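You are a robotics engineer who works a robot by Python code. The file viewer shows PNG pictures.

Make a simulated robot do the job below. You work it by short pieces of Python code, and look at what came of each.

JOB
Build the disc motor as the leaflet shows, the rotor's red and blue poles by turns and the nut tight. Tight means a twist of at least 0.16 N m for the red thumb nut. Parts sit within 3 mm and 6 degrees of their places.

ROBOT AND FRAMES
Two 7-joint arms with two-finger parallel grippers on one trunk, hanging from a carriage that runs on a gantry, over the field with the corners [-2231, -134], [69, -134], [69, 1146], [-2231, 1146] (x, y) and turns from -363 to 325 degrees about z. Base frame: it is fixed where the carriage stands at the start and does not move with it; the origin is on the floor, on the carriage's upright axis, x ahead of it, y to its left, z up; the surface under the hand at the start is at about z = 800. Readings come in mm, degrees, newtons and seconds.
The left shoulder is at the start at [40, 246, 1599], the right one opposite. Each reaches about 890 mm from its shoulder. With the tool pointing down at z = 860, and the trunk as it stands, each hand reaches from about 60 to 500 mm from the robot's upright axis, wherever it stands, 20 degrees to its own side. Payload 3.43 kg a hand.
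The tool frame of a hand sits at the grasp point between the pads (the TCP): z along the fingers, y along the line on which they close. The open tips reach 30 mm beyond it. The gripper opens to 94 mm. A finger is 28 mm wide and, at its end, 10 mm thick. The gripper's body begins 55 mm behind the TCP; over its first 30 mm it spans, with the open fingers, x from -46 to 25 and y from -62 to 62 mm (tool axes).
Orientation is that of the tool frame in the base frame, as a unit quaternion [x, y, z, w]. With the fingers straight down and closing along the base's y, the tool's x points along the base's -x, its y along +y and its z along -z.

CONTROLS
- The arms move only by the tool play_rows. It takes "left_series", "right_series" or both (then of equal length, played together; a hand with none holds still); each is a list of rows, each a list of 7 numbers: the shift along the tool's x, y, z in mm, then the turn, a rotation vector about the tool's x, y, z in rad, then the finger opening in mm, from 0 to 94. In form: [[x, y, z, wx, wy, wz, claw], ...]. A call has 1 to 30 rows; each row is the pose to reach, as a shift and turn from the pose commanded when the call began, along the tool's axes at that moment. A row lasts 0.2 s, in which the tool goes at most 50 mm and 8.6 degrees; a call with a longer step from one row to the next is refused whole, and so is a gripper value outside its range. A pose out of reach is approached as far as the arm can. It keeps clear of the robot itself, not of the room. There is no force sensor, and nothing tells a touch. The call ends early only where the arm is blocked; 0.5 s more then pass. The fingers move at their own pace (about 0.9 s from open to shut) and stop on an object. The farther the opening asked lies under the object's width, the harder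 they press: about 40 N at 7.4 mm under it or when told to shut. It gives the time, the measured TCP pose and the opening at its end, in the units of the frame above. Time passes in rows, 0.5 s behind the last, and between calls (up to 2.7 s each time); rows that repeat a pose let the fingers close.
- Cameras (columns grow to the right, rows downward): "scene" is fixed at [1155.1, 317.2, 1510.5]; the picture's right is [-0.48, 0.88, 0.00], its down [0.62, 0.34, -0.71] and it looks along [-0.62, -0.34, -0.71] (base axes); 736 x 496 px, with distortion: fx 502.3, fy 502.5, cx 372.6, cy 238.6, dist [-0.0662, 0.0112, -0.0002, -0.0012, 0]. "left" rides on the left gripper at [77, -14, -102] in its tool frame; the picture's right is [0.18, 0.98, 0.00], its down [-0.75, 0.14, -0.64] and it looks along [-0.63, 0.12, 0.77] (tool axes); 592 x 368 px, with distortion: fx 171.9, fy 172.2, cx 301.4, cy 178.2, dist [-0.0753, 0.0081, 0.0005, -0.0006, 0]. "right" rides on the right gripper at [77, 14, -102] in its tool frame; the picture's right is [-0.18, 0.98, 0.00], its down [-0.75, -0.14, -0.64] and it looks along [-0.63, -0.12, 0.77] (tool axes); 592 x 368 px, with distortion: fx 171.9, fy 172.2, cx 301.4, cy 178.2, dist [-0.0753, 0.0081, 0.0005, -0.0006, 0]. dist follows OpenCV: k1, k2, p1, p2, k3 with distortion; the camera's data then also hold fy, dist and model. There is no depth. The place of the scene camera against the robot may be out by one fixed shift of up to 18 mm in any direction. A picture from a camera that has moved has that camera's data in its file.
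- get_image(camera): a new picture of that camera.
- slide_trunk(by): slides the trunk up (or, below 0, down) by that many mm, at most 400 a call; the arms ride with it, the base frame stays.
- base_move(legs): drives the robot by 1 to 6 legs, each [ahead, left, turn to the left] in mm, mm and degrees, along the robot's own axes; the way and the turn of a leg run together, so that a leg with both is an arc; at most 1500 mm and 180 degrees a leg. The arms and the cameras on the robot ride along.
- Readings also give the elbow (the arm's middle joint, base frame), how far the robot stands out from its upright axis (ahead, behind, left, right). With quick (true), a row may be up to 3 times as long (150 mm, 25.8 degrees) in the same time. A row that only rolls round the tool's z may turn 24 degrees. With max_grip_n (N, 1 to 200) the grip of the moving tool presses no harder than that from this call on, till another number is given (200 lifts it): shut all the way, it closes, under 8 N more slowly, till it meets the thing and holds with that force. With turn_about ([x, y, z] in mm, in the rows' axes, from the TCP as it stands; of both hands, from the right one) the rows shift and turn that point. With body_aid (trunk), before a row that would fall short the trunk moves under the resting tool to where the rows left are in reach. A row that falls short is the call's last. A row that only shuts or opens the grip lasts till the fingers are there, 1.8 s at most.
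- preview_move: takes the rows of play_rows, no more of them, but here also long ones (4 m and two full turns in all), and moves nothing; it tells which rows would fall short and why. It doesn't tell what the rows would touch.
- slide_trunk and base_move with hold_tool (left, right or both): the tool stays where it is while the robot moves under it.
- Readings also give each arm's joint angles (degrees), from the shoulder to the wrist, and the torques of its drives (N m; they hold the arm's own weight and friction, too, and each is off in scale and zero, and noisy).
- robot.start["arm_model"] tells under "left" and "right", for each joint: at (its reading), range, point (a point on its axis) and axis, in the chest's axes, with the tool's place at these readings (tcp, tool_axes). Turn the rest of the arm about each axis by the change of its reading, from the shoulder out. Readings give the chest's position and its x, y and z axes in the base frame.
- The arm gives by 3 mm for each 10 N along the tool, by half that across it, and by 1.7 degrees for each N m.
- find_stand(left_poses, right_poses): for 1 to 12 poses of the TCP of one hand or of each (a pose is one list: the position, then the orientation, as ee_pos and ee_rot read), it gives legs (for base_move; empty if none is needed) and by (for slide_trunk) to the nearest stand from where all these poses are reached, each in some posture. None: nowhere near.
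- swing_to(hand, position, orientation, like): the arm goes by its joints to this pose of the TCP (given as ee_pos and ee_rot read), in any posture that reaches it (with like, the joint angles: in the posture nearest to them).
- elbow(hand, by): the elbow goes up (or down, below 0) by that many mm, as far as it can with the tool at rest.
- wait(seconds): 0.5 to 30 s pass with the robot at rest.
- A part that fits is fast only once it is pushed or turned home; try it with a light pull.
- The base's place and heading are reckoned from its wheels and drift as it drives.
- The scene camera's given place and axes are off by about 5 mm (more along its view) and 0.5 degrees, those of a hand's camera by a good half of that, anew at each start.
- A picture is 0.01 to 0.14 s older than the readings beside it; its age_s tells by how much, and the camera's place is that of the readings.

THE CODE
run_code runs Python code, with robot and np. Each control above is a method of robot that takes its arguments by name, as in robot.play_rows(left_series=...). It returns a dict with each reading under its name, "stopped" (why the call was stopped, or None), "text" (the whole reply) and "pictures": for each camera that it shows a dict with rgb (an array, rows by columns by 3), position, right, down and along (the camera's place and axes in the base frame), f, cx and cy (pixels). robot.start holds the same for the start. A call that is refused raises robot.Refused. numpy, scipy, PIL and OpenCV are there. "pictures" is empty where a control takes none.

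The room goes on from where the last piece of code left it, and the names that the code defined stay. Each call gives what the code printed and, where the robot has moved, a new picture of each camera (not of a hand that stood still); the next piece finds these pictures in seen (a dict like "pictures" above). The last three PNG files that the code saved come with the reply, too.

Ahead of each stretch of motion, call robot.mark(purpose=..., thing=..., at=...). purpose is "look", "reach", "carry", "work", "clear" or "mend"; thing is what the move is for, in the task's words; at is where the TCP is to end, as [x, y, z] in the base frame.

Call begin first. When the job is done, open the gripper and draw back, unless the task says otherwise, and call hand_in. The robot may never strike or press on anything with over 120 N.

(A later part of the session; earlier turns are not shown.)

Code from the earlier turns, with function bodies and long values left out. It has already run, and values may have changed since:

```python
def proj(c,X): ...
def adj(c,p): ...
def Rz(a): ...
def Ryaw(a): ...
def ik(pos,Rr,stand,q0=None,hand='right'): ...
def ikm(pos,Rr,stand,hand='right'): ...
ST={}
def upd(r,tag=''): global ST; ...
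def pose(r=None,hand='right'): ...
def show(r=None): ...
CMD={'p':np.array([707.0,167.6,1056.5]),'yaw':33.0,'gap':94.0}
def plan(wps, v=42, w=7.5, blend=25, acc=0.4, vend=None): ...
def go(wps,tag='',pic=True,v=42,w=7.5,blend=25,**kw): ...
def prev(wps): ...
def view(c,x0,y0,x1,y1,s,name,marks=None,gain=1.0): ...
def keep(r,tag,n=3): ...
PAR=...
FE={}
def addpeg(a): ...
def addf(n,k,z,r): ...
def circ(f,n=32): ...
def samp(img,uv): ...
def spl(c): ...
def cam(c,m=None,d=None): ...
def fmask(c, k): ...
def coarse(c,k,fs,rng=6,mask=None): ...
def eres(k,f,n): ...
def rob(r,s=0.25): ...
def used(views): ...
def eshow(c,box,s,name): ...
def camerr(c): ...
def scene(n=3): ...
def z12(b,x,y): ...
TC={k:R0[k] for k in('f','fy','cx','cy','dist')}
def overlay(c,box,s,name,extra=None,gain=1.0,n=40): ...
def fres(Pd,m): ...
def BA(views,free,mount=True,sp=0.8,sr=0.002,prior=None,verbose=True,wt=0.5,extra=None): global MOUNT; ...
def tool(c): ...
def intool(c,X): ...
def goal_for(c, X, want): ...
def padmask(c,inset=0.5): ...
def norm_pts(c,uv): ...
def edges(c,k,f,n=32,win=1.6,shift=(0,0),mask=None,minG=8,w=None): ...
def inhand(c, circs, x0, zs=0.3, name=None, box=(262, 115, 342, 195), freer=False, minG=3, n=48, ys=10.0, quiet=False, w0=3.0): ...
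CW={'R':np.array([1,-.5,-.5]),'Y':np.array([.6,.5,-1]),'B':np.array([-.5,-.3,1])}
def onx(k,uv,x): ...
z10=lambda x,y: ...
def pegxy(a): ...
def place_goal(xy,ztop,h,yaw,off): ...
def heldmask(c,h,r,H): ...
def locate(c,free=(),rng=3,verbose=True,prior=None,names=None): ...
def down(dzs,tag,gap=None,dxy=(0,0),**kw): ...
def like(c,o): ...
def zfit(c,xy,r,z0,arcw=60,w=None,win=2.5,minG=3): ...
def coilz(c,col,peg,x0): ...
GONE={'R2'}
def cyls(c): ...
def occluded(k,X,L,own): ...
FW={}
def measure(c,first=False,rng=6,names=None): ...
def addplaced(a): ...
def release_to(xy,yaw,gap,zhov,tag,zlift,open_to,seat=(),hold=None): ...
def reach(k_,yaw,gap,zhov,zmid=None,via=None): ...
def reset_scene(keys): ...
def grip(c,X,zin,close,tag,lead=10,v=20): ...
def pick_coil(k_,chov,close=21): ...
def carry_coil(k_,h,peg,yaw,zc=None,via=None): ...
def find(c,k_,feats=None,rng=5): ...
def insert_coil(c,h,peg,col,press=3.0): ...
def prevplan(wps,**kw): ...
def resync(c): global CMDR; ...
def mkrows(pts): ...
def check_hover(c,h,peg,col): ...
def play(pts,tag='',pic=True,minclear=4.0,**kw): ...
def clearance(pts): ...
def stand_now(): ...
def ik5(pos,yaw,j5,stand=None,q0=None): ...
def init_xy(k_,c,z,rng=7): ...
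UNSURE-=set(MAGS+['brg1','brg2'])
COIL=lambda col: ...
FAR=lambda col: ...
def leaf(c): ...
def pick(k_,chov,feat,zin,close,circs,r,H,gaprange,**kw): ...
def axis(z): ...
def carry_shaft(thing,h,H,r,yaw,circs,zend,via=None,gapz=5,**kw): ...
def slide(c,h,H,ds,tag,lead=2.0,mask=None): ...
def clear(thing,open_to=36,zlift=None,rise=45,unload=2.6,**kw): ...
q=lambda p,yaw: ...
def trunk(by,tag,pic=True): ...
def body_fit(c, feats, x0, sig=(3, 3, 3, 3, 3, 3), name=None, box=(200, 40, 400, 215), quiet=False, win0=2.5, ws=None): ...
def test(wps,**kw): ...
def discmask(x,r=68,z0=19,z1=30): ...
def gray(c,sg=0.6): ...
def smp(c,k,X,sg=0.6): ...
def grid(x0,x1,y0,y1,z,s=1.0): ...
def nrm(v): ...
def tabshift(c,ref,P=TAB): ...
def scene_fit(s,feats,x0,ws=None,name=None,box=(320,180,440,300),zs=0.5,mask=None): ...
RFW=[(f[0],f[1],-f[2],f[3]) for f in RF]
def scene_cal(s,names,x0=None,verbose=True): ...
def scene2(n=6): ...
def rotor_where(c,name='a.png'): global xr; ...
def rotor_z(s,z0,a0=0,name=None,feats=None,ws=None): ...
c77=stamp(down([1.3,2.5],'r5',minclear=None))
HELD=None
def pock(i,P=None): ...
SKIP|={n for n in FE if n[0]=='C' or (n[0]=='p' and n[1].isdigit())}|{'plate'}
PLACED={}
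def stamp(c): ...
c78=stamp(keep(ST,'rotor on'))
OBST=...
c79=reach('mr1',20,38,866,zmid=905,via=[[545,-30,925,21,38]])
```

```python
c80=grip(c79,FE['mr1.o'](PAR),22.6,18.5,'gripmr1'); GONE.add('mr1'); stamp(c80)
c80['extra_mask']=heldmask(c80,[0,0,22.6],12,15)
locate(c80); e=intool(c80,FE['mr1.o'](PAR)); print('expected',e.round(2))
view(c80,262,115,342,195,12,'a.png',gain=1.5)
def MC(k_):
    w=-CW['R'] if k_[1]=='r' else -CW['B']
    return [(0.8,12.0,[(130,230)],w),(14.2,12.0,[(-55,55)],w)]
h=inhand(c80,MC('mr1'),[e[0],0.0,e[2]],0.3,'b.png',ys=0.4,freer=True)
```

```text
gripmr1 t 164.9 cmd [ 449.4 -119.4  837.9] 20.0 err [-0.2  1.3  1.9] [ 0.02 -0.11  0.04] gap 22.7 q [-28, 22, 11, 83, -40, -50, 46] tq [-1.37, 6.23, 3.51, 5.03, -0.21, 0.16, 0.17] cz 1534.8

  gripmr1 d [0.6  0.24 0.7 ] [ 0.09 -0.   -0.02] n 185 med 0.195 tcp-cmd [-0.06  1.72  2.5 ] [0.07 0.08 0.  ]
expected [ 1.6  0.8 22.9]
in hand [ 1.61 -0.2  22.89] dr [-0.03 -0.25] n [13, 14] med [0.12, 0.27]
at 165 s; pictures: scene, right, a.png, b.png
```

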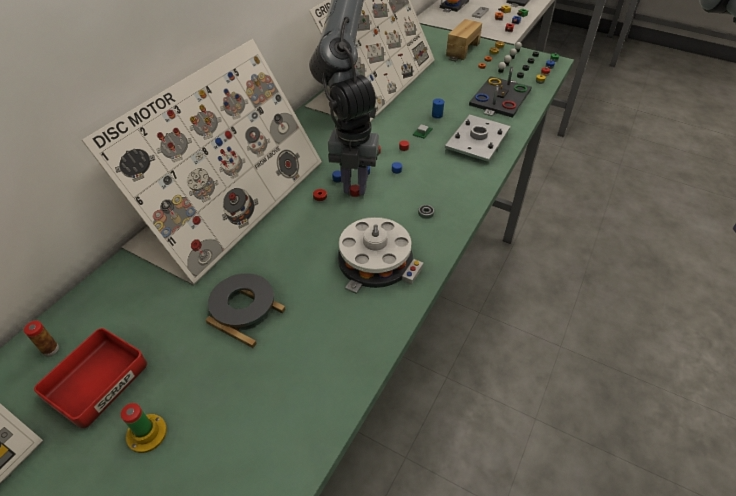

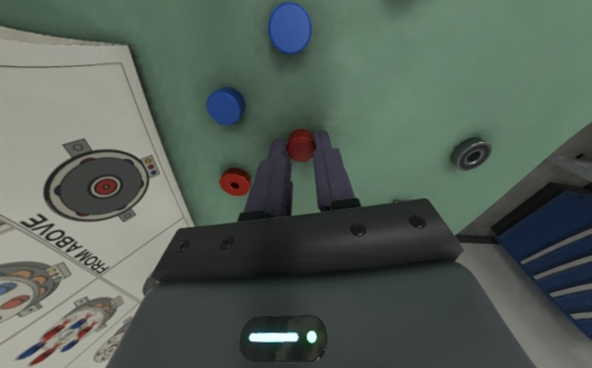

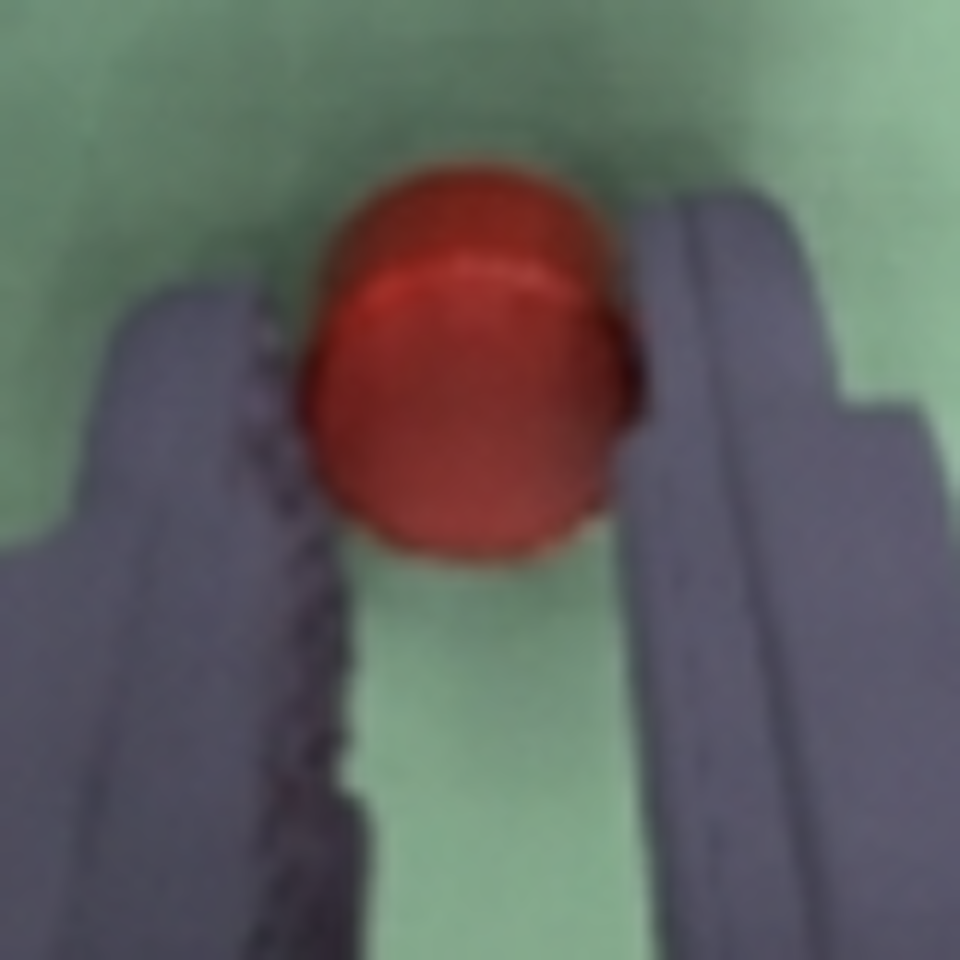

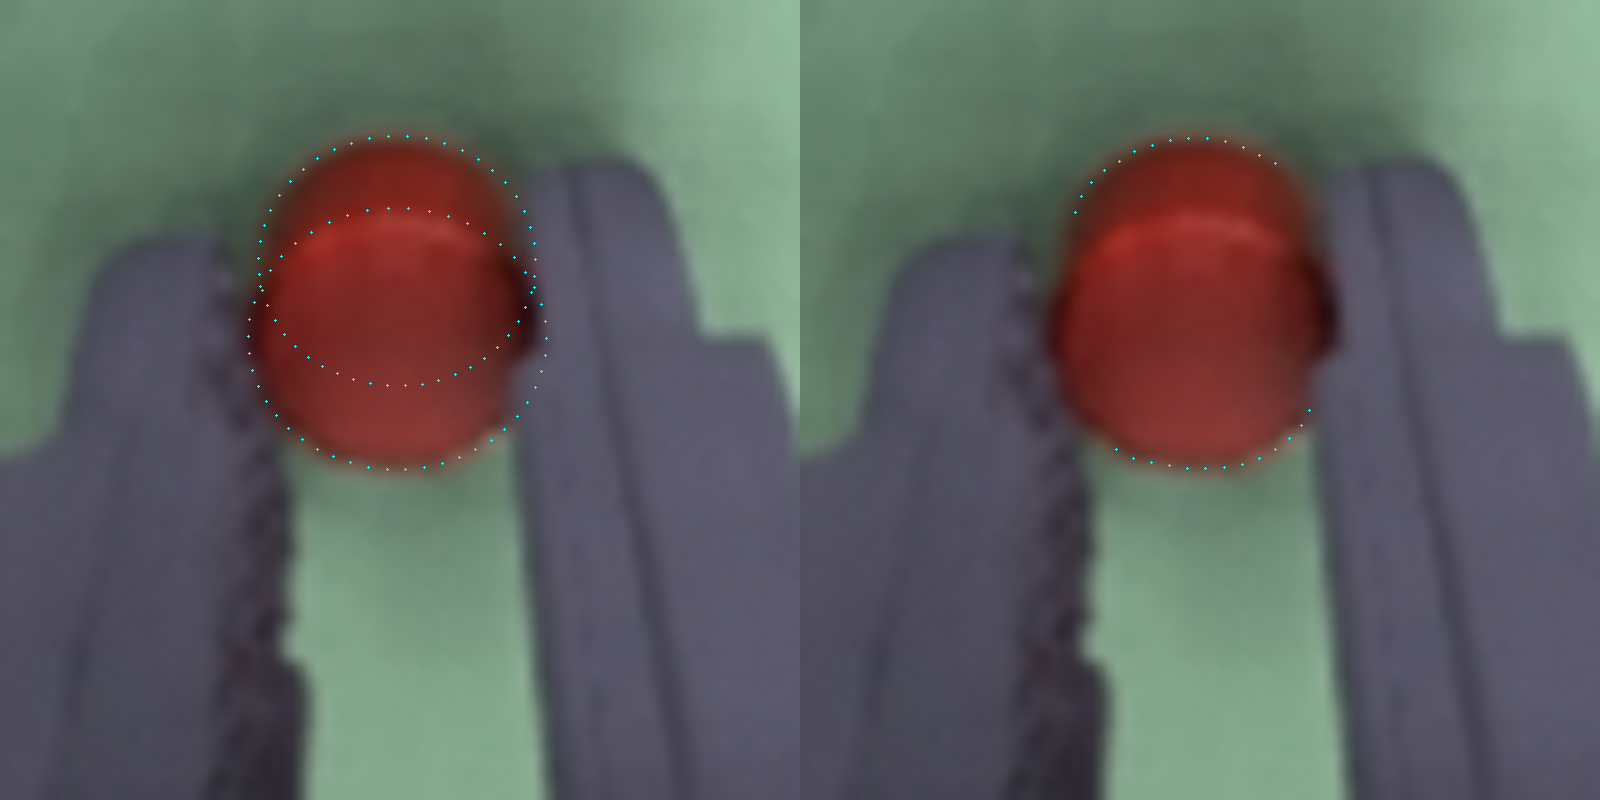

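```python
HM=15.0
def rot_locate(c,verbose=True):
    locate(c,['ra'],rng=4,prior={'ra':5},verbose=verbose)
    print({n:len(e['uv']) for n,e in c['E'].items()})
def carry_mag(k_,i,yaw,h,via=None,gapz=4,zc=None):
    global HELD
    HELD=(12,h[2]+HM,24); thing=('red' if k_[1]=='r' else 'blue')+' magnet'
    robot.mark(purpose='carry',thing=thing,at=[*pock(i),879.5])
    g=place_goal(pock(i),PAR['zd']+gapz+HM,h,yaw,OFFM); p=CMD['p']; gp=CMD['gap']; zc=g[2]+18 if zc is None else zc
    wps=[[p[0],p[1],p[2]+45,CMD['yaw'],gp]]+[[v_[0],v_[1],zc,v_[2],gp] for v_ in (via or [])]+[[g[0],g[1],zc,yaw,gp],[*g,yaw,gp]]
    c=stamp(go(wps,'hovk%d'%i,blend=25,minclear=2.0))
    return c,look_mag(c,k_,i,h)
def look_mag(c,k_,i,h):
    c['extra_mask']=heldmask(c,h,12,HM); rot_locate(c)
    h2=inhand(c,MC(k_),h,0.2,None,ys=0.3,w0=1.5)
    X=intool(c,[*pock(i),PAR['zd']]); print('pocket in tool',X.round(2),'off',(X-h2-[0,0,HM]).round(2))
    k=cam(c); m=[proj(k,circ((*pock(j),PAR['zd'],PAR['rk']),48)) for j in range(6)]+[proj(cam(TC),circ((h2[0],h2[1],h2[2]+d,12),24)) for d in(0.8,14.2)]
    view(c,220,60,380,200,8,'a.png',np.vstack(m),gain=1.1); return h2
OFFM=np.array([0.3,1.0,2.2])
c81,h=carry_mag('mr1',3,20,h,via=[[490,-65,20]])
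```

```text
[[ 449. -119.  852.   20.   18.]
 [ 453. -114.  880.   20.   18.]
 [ 473.  -88.  896.   20.   18.]
 [ 494.  -60.  904.   20.   18.]
 [ 515.  -31.  906.   20.   18.]
 [ 535.   -5.  905.   20.   18.]
 [ 546.   11.  898.   20.   18.]
 [ 547.   11.  888.   20.   18.]]
Traceback (most recent call last):
  File "code105", line 21, in <module>
    c81,h=carry_mag('mr1',3,20,h,via=[[490,-65,20]])
          ~~~~~~~~~^^^^^^^^^^^^^^^^^^^^^^^^^^^^^^^^^
  File "code105", line 12, in carry_mag
    c=stamp(go(wps,'hovk%d'%i,blend=25,minclear=2.0))
            ~~^^^^^^^^^^^^^^^^^^^^^^^^^^^^^^^^^^^^^^
  File "code8", line 54, in go
    return play(plan(wps,v,w,blend),tag,pic,**kw)
  File "code49", line 19, in play
    if minclear is not None and cl[0]<minclear: print(np.round(pts)); raise RuntimeError('not moved, clearance %s'%(cl,))
                                                                      ^^^^^^^^^^^^^^^^^^^^^^^^^^^^^^^^^^^^^^^^^^^^^^^^^^^
RuntimeError: not moved, clearance (np.float64(1.7999999999999545), 'disc', array([547.,  11., 888.,  20.]))
at 165 s; pictures: none, as the robot has not moved
```

```python
c81,h=carry_mag('mr1',3,20,h,via=[[490,-65,20]],gapz=4.5)
```

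```text
hovk3 t 166.9 cmd [546.5  11.1 888. ] 20.0 err [2.9 0.9 2.3] [ 0.02 -0.11  0.04] gap 22.7 q [-7, 18, 8, 79, -51, -66, 56] tq [4.68, 5.53, 2.7, 6.92, -0.01, 0.3, 0.08] cz 1534.8
ra=0.03(0.19)
  hovk3 d [-1.39  0.23 -0.49] [0.01 0.05 0.13] n 130 med 0.141 tcp-cmd [1.62 1.03 2.23] [ 0.03 -0.02  0.14]
{'ty': 15, 'nut.o': 32, 'nut.i': 20, 'rot.o': 32, 'rot.k3': 12, 'rot.k4': 18}
in hand [ 1.72 -0.31 22.9 ] dr [-0.01 -0.02] n [13, 14] med [0.3, 0.09]
pocket in tool [ 2.89  0.16 42.42] off [1.17 0.47 4.52]
at 167 s; pictures: scene, right, a.png
```

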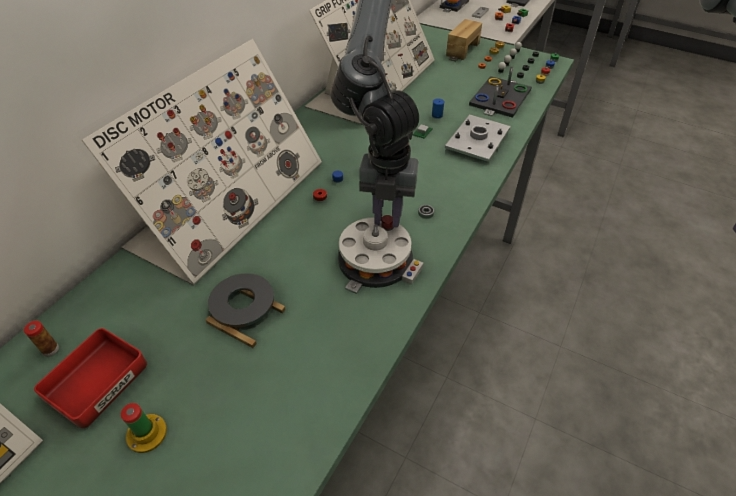

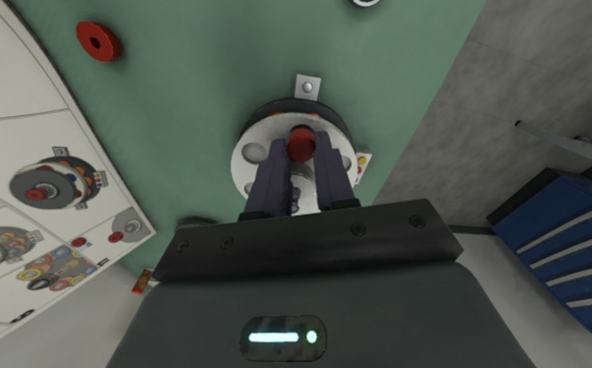

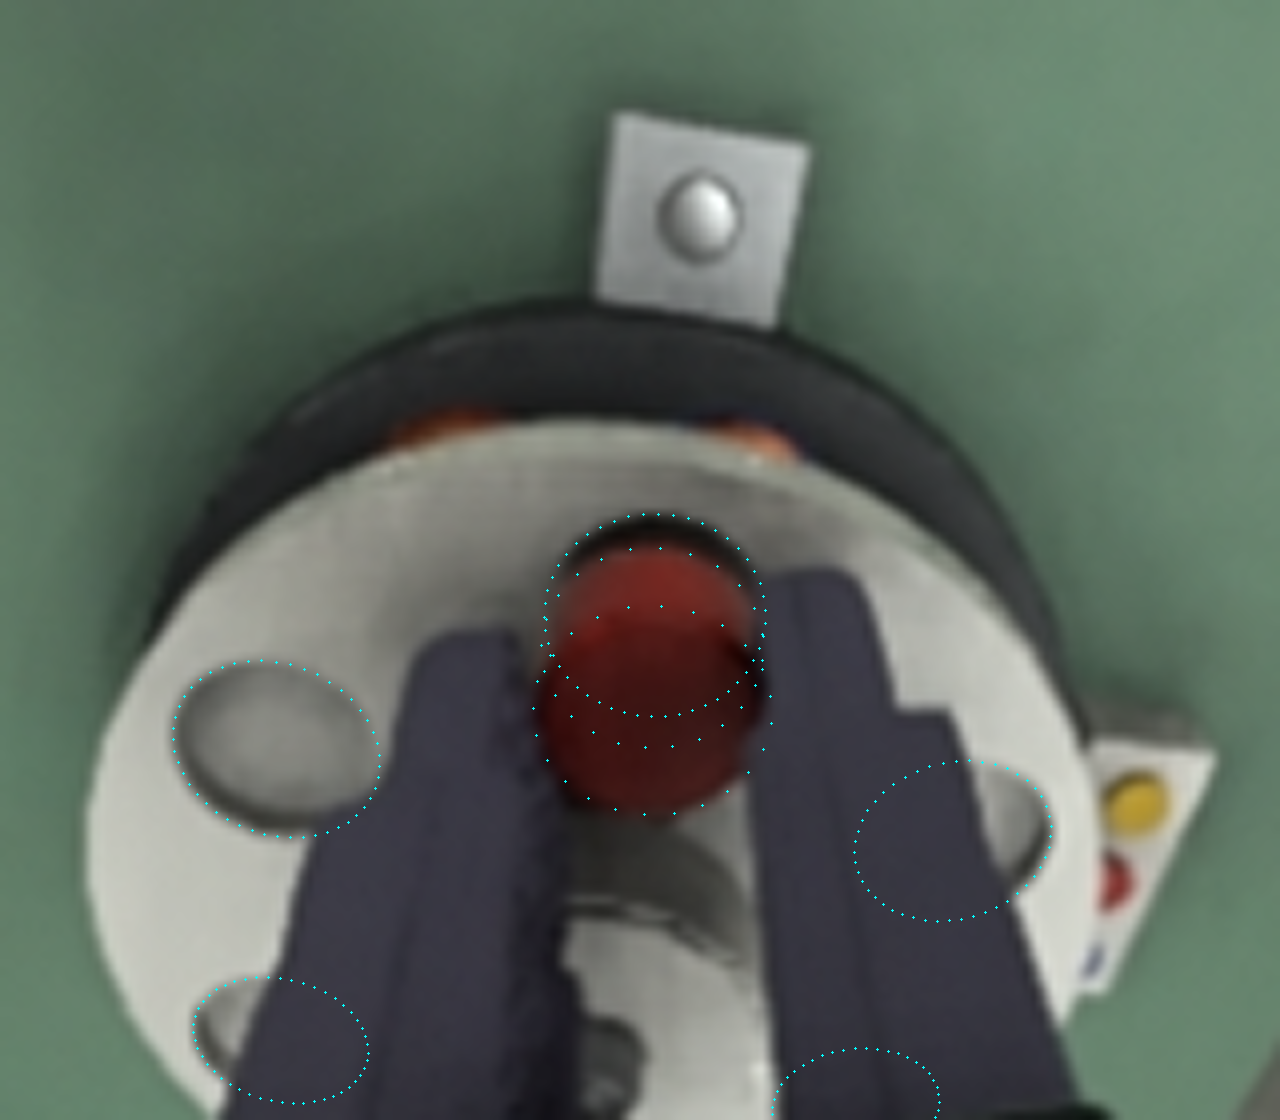

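```python
def into(c,k_,i,h,ds,tag):
    g=goal_for(c,[*pock(i),PAR['zd']],h+[0,0,HM]); print('correction',(g-CMD['p']).round(2))
    assert np.linalg.norm((g-CMD['p'])[:2])<4.5
    c2=stamp(play([[g[0],g[1],g[2]-d,CMD['yaw'],CMD['gap']] for d in ds],tag,minclear=None))
    return c2,look_mag(c2,k_,i,h)
c82,h=into(c81,'mr1',3,h,[-2.5,-1,1,3],'k3a')
```

```text
correction [-1.26  0.04 -4.52]
k3a t 168.0 cmd [545.3  11.2 880.5] 20.0 err [1.4 0.5 3.6] [ 0.02 -0.11  0.04] gap 22.7 q [-7, 18, 6, 79, -49, -65, 55] tq [4.53, 5.06, 1.91, 6.09, -0.13, 0.26, 0.18] cz 1534.8
ra=-0.03(0.30)
  k3a d [ 0.51 -0.21  0.41] [-0.03 -0.04 -0.1 ] n 115 med 0.162 tcp-cmd [0.8  0.9  3.21] [ 0.13 -0.12 -0.02]
{'ty': 14, 'brg2.o': 7, 'nut.o': 32, 'nut.i': 20, 'rot.o': 27, 'rot.k4': 14}
in hand [ 0.77 -0.33 22.91] dr [-0.04 -0.05] n [8, 14] med [0.98, 0.13]
pocket in tool [ 0.97 -0.47 35.88] off [ 0.2  -0.14 -2.04]
at 168 s; pictures: scene, right, a.png
```

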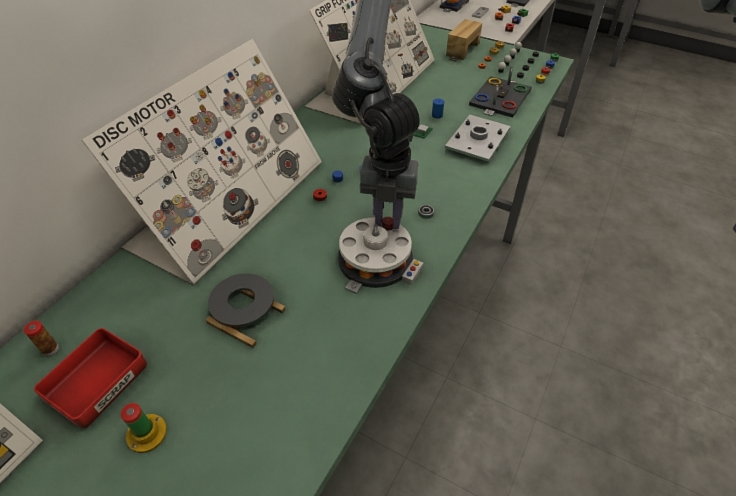

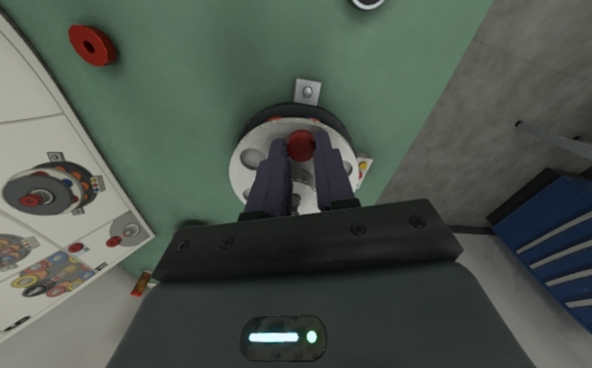

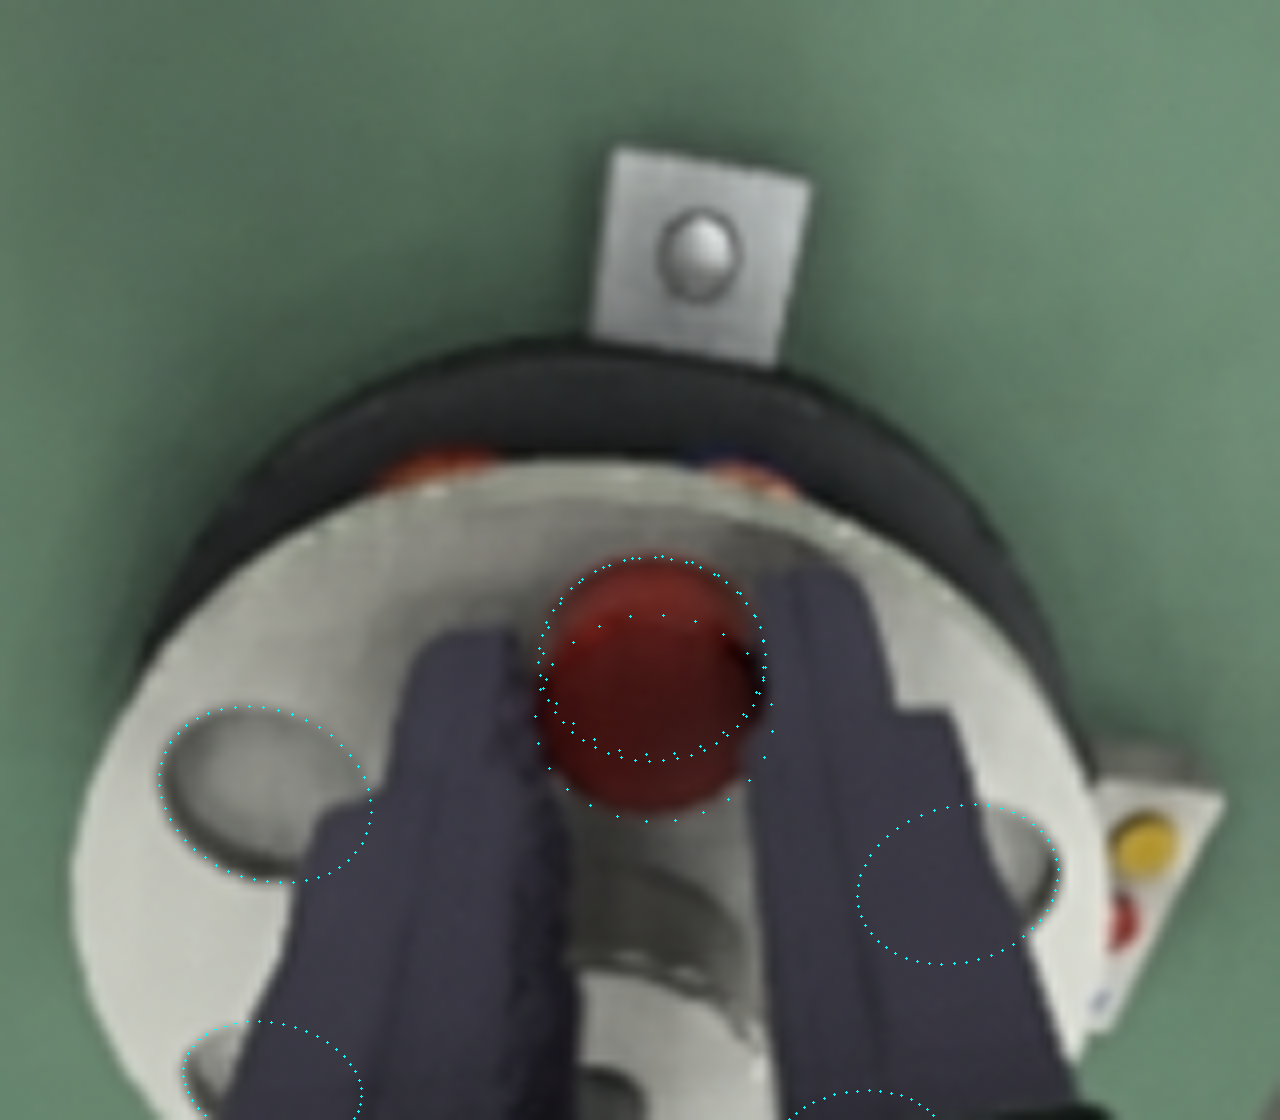

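```python
h=np.array([1.72,-0.31,22.9])
def look_in(c,k_,i,h):
    c['extra_mask']=heldmask(c,h,12,HM); rot_locate(c)
    X=intool(c,[*pock(i),PAR['zd']]); print('pocket in tool',X.round(2),'off',(X-h-[0,0,HM]).round(2))
    k=cam(c); m=[proj(k,circ((*pock(j),PAR['zd'],PAR['rk']),48)) for j in range(6)]+[proj(cam(TC),circ((h[0],h[1],h[2]+0.8,12),24))]
    view(c,220,60,380,200,8,'a.png',np.vstack(m),gain=1.1)
c83=stamp(down([2,4,6],'k3b',dxy=(0.45,0.1),minclear=None)); look_in(c83,'mr1',3,h)
```

```text
k3b t 168.8 cmd [545.7  11.3 874.5] 20.0 err [ 1.6 -0.2  6.5] [ 0.04 -0.23 -0.08] gap 22.7 q [-7, 19, 5, 78, -48, -64, 55] tq [3.7, 4.19, 2.3, 5.21, -0.27, 0.28, 0.13] cz 1534.9
ra=0.01(0.32)
  k3b d [-0.32  0.05 -0.06] [0.03 0.02 0.04] n 104 med 0.177 tcp-cmd [0.45 0.94 5.17] [ 0.03 -0.24 -0.13]
{'ty': 13, 'nut.o': 32, 'nut.i': 19, 'rot.o': 26, 'rot.k4': 13}
pocket in tool [ 1.16 -0.51 31.84] off [-0.56 -0.2  -6.06]
at 169 s; pictures: scene, right, a.png
```

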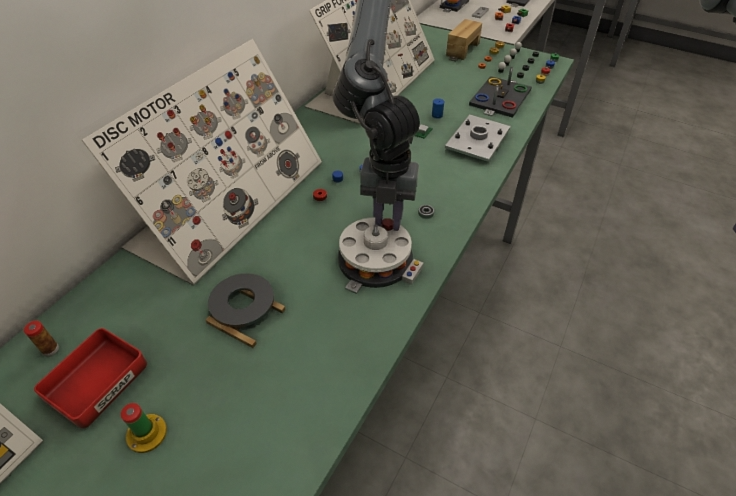

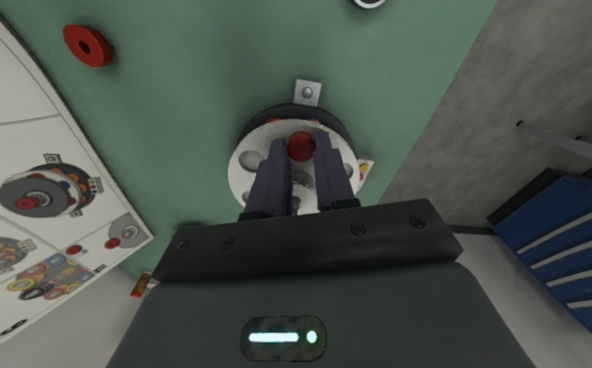

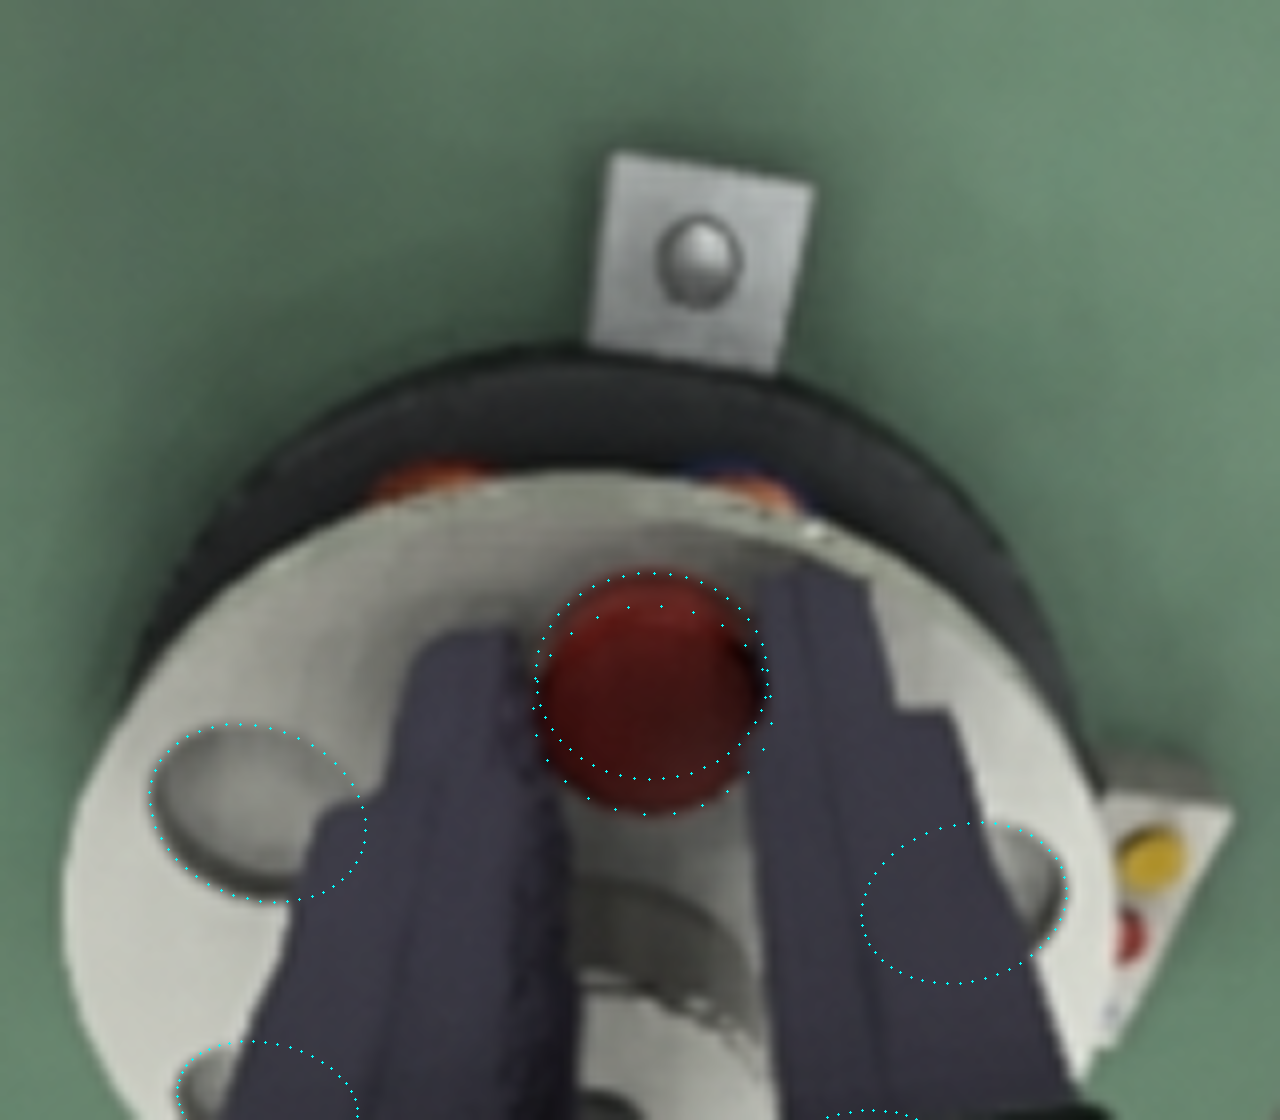

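```python
def release_mag(k_,i,zl=903):
    global HELD
    HELD=None; thing=('red' if k_[1]=='r' else 'blue')+' magnet'
    clear(thing,open_to=30,zlift=zl,unload=2.2,minclear=None)
    PLACED[i]=k_; OBST.append(('M%d'%i,lambda i=i:(*pock(i),12,857.3)))
    PAR.setdefault('zmp',857.1)
    FE['M%d.o'%i]=(lambda P,i=i:(*pock(i,P),P['zmp'],P['rm']))
def goto_mag(k_,yaw,via=None,zmid=903):
    robot.mark(purpose='reach',thing=('red' if k_[1]=='r' else 'blue')+' magnet',at=[PAR[k_+'x'],PAR[k_+'y'],840])
    c=reach(k_,yaw,38,866,zmid=zmid,via=via); find(c,k_); overlay(c,(120,0,480,220),3,'a.png'); return c
def scene_mags(name='b.png'):
    s=scene2(); z,a=rotor_z(s,867.8,PAR['ra'],feats=[RFW[1]]+[RFW[2+j] for j in range(6) if j not in PLACED])
    view(s,320,195,440,290,11,name,np.vstack([proj(s,circ(FE['M%d.o'%j](PAR),24)) for j in PLACED])); return a
OFF=np.array([0.0,1.3,2.2])
release_mag('mr1',3)
c84=goto_mag('mb1',40)
scene_mags()
```

```text
clear t 170.5 cmd [545.7  11.3 903. ] 20.0 err [ 0.5 -0.1  4. ] [-0.09 -0.13 -0.08] gap 29.9 q [-8, 16, 11, 83, -56, -69, 58] tq [5.17, 4.01, 2.78, 6.28, -0.08, 0.01, 0.21] cz 1534.8
hovmb1 t 172.8 cmd [ 423.8 -178.7  863.8] 40.0 err [1.4 0.7 4.4] [-0.22 -0.08 -0.01] gap 37.6 q [-38, 28, 14, 89, -44, -43, 32] tq [-4.12, 6.17, 3.66, 4.46, 0.0, 0.1, 0.2] cz 1534.8
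mb1x=423.26(0.42) mb1y=-177.23(0.38) mb2x=372.71(0.27) mb2y=-136.82(0.27) mb3x=330.78(0.26) mb3y=-78.09(0.30) mr2x=293.16(0.27) mr2y=-153.69(0.28)
  hovmb1 d [ 1.3  -0.2   0.16] [ 0.01 -0.07 -0.04] n 103 med 0.235 tcp-cmd [0.94 0.94 3.59] [-0.07 -0.15  0.11]
mb1 {'mb1.o': 29} moved [-0.57  0.12] in tool [ 0.9   1.46 49.87]
med 0.25
on axis: z 868.1 side [ 0.14 -0.25] angle 0.12
at 173 s; pictures: scene, right, a.png, b.png
```

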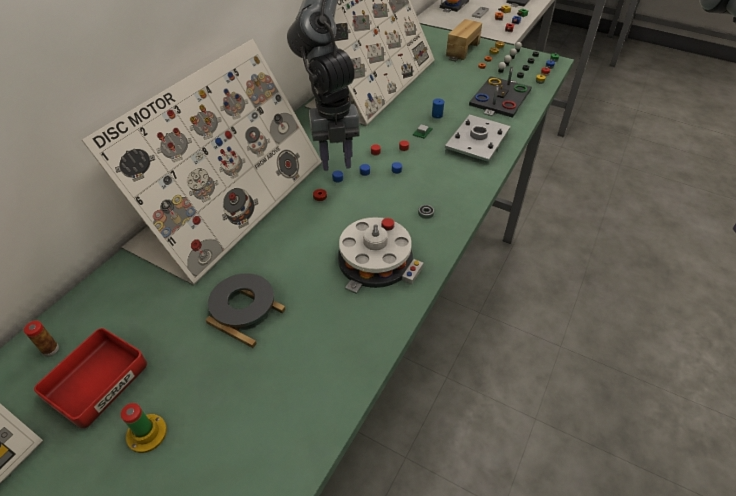

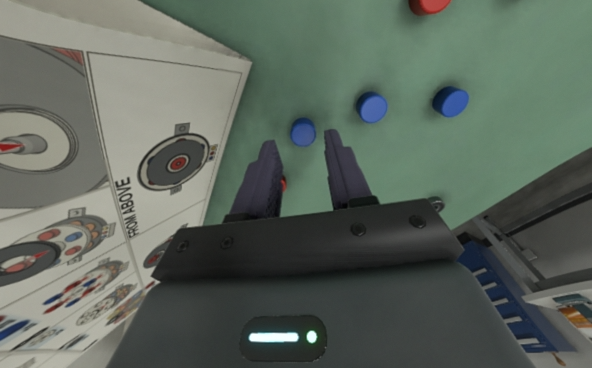

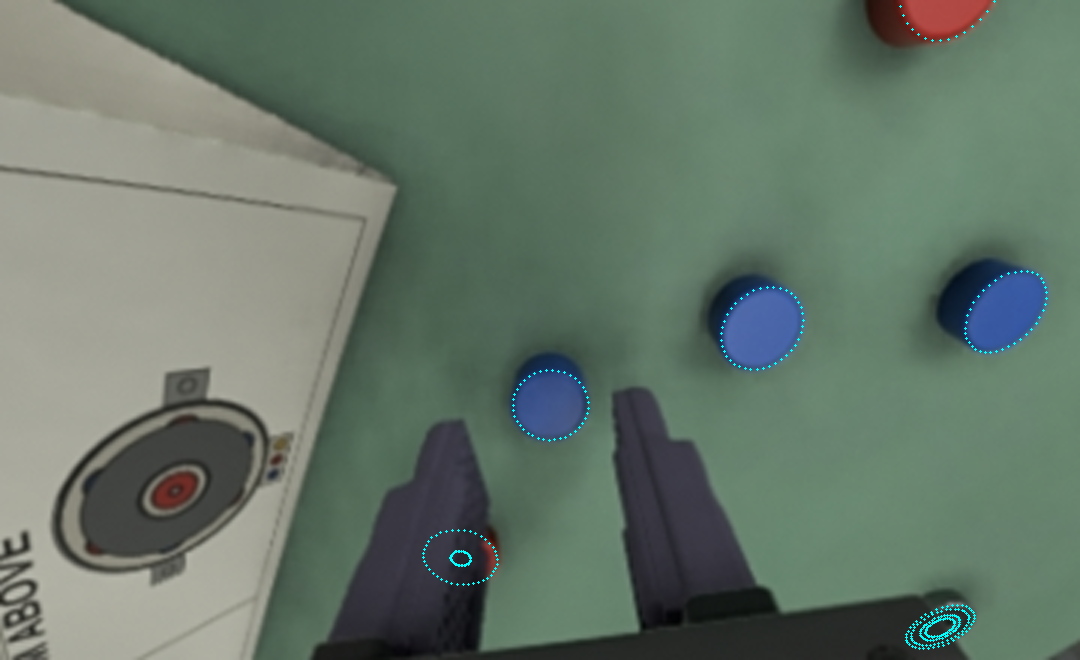

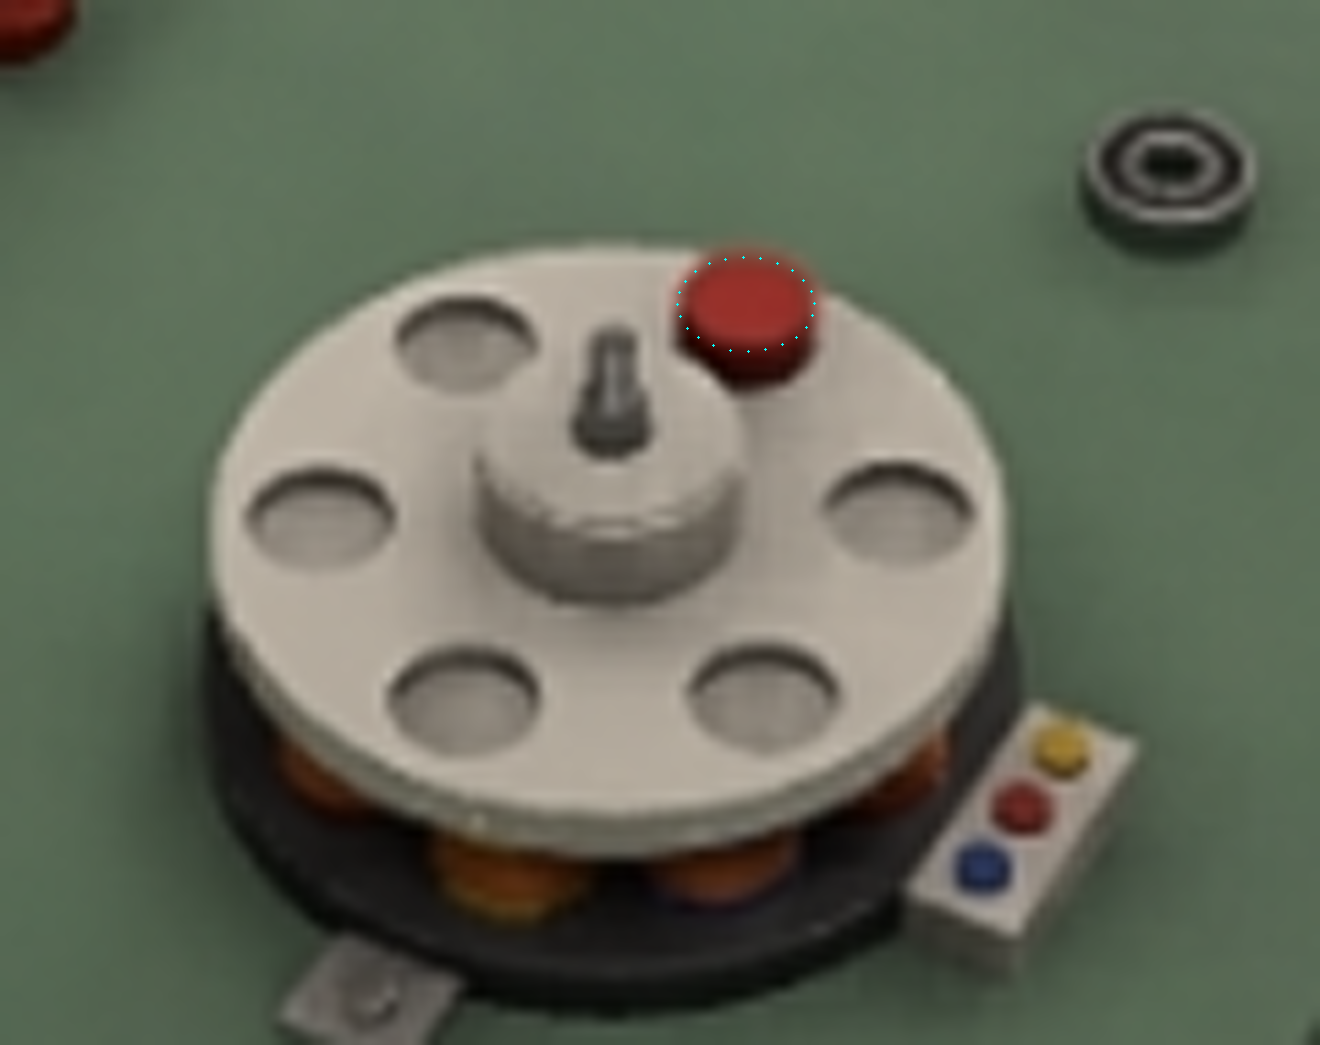

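```python
def pick_mag(k_,chov):
    c,h=pick(k_,chov,k_+'.o',22.6,18.5,MC(k_),12,15,(21.5,24.5),w0=2.0)
    assert abs(h[0])<4 and 21.2<h[2]<25, h
    return c,h
c85,h=pick_mag('mb1',c84)
OFFM=np.array([1.2,1.0,3.0])
c86,h=carry_mag('mb1',4,40,h,via=[[480,-120,40]],gapz=5.2)
```

```text
gripmb1 t 174.6 cmd [ 422.3 -178.1  836.5] 40.0 err [-0.1  1.3  4.3] [-0.22 -0.08 -0.01] gap 22.4 q [-36, 27, 11, 83, -39, -41, 28] tq [-3.26, 7.06, 4.09, 4.01, -0.05, 0.17, 0.21] cz 1534.8

  gripmb1 d [0.08 0.56 0.18] [-0.02 -0.01  0.01] n 69 med 0.166 tcp-cmd [-0.42  1.08  2.23] [-0.14 -0.06  0.04]
expected [-1.   -0.98 21.24]
in hand [-1.68  0.18 21.24] dr [0.01 0.  ] n [11, 12] med [0.16, 0.39]
hovk4 t 176.8 cmd [567.1 -32.5 886.3] 40.0 err [1.4 0.  4.1] [-0.22 -0.08 -0.01] gap 22.3 q [-6, 26, 5, 75, -57, -58, 42] tq [4.93, 7.88, 3.36, 6.04, 0.03, 0.22, 0.16] cz 1534.8
ra=-0.13(0.19)
  hovk4 d [-0.76 -0.02  0.45] [ 0.08  0.   -0.12] n 273 med 0.182 tcp-cmd [0.89 1.   3.76] [-0.03  0.01 -0.1 ]
{'brg2.o': 28, 'brg2.a': 32, 'brg2.b': 32, 'brg2.i': 20, 'ring.o': 54, 'ring.i': 20, 'rot.o': 40, 'rot.k2': 21, 'rot.k4': 7, 'M3.o': 18}
in hand [-1.02  0.18 21.23] dr [0.03 0.03] n [5, 14] med [0.35, 0.21]
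pocket in tool [-1.9   0.11 42.2 ] off [-0.88 -0.07  5.98]
at 177 s; pictures: scene, right, a.png
```

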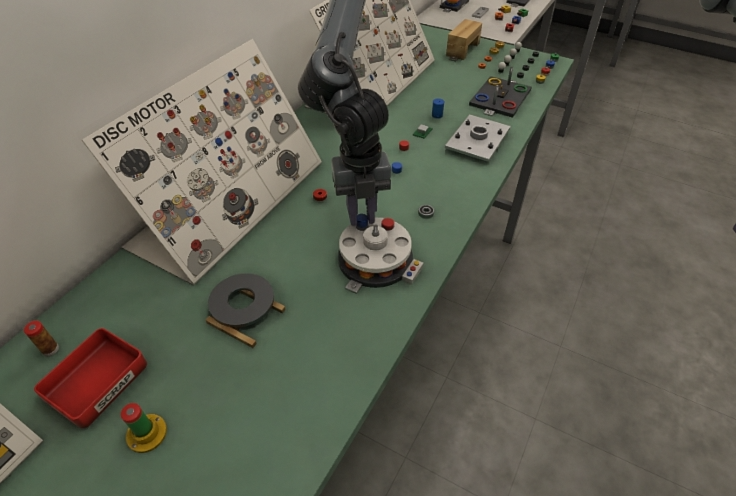

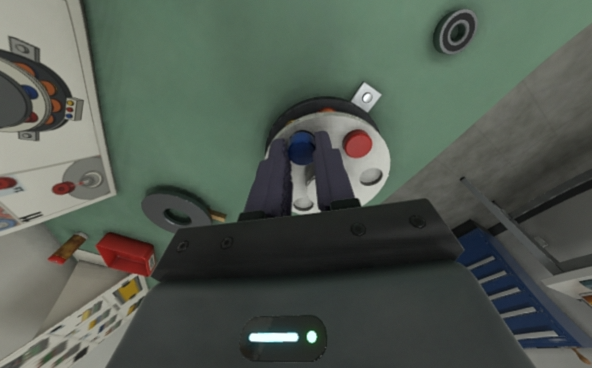

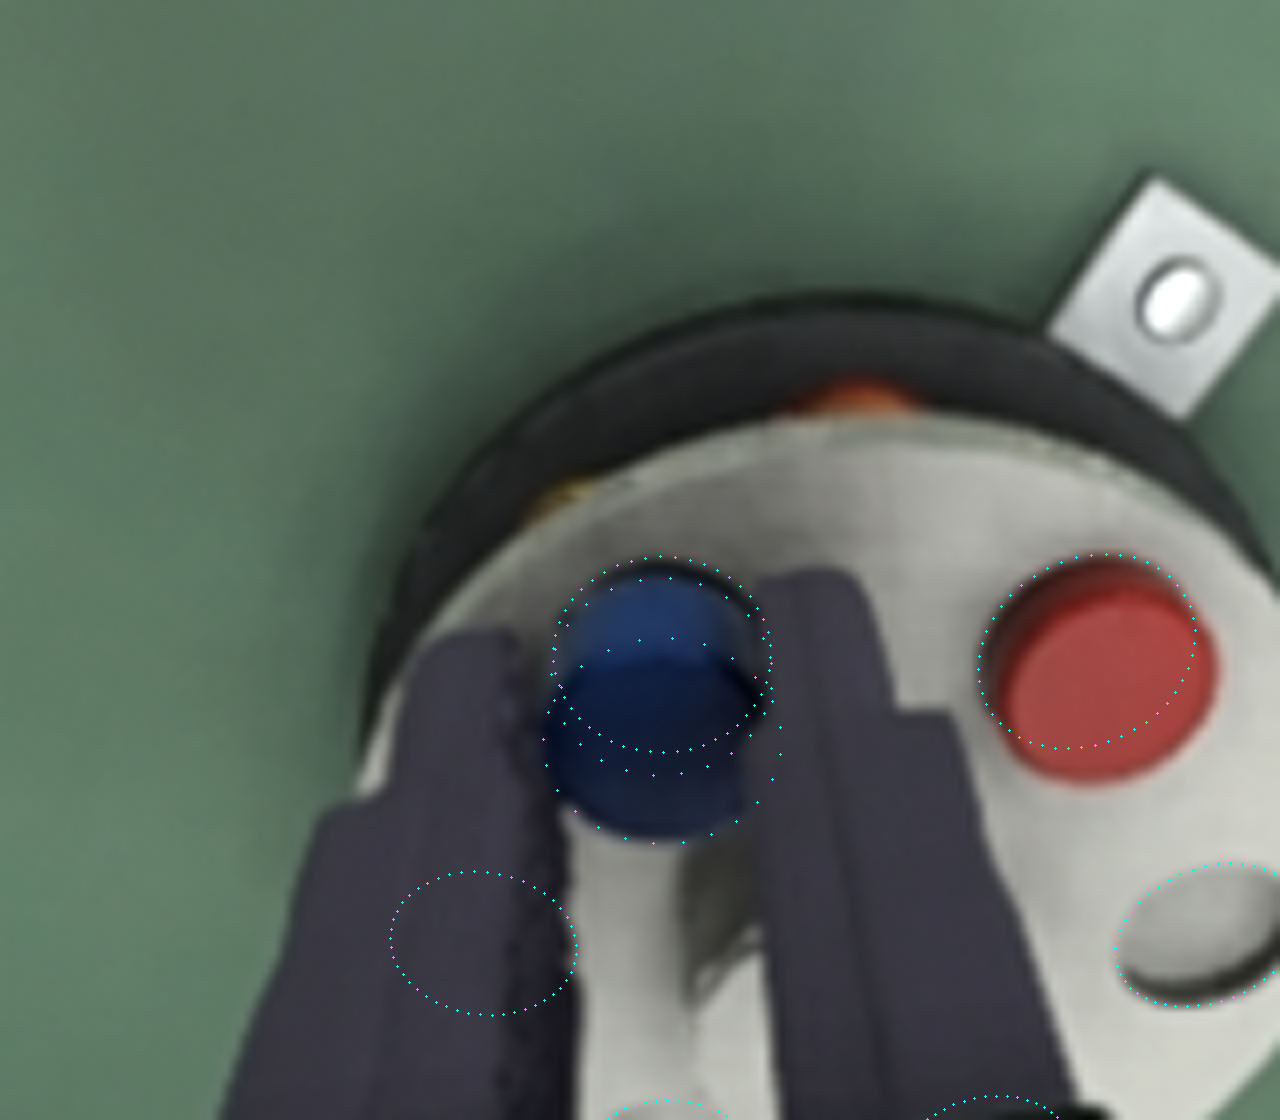

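```python
def MC(k_):
    w=-CW['R'] if k_[1]=='r' else -CW['B']
    return [(0.8,12.0,[(130,230)],None),(14.2,12.0,[(-55,55)],w)]
for c in (c85,c86): inhand(c,MC('mb1'),[-1.3,-0.28,21.5],0.3,'b.png',ys=0.2,w0=1.5)
h=inhand(c86,MC('mb1'),[-1.3,-0.28,21.5],0.3,'b.png',ys=0.2,w0=1.5)
def into(c,k_,i,h,ds,tag):
    g=goal_for(c,[*pock(i),PAR['zd']],h+[0,0,HM]); print('correction',(g-CMD['p']).round(2))
    assert np.linalg.norm((g-CMD['p'])[:2])<4.5
    c2=stamp(play([[g[0],g[1],g[2]-d,CMD['yaw'],CMD['gap']] for d in ds],tag,minclear=None))
    look_in(c2,k_,i,h); return c2
c87=into(c86,'mb1',4,h,[-3,-1,1,3],'k4a')
```

```text
in hand [-1.22 -0.3  21.53] dr [-0.03 -0.04] n [12, 12] med [0.15, 0.5]
in hand [-0.91 -0.26 21.53] dr [-0.03 -0.03] n [12, 14] med [0.09, 0.07]
in hand [-0.91 -0.26 21.53] dr [-0.03 -0.03] n [12, 14] med [0.09, 0.07]
correction [ 0.52  0.91 -5.67]
k4a t 177.9 cmd [567.6 -31.6 877.6] 40.0 err [1.5 2.4 2.4] [-0.11 -0.04  0.13] gap 22.3 q [-6, 26, 4, 74, -54, -57, 41] tq [4.47, 7.72, 3.57, 6.12, 0.05, 0.19, 0.16] cz 1534.8
ra=-0.77(0.22)
  k4a d [-0.14  0.02  0.33] [ 0.06  0.01 -0.08] n 247 med 0.201 tcp-cmd [0.02 1.03 2.8 ] [-0.03  0.02 -0.03]
{'brg2.o': 26, 'brg2.a': 32, 'brg2.b': 32, 'brg2.i': 18, 'ring.o': 49, 'ring.i': 17, 'rot.o': 33, 'rot.k2': 20, 'M3.o': 19}
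pocket in tool [-1.38 -0.33 32.57] off [-0.47 -0.07 -3.96]
at 178 s; pictures: scene, right, b.png, a.png
```

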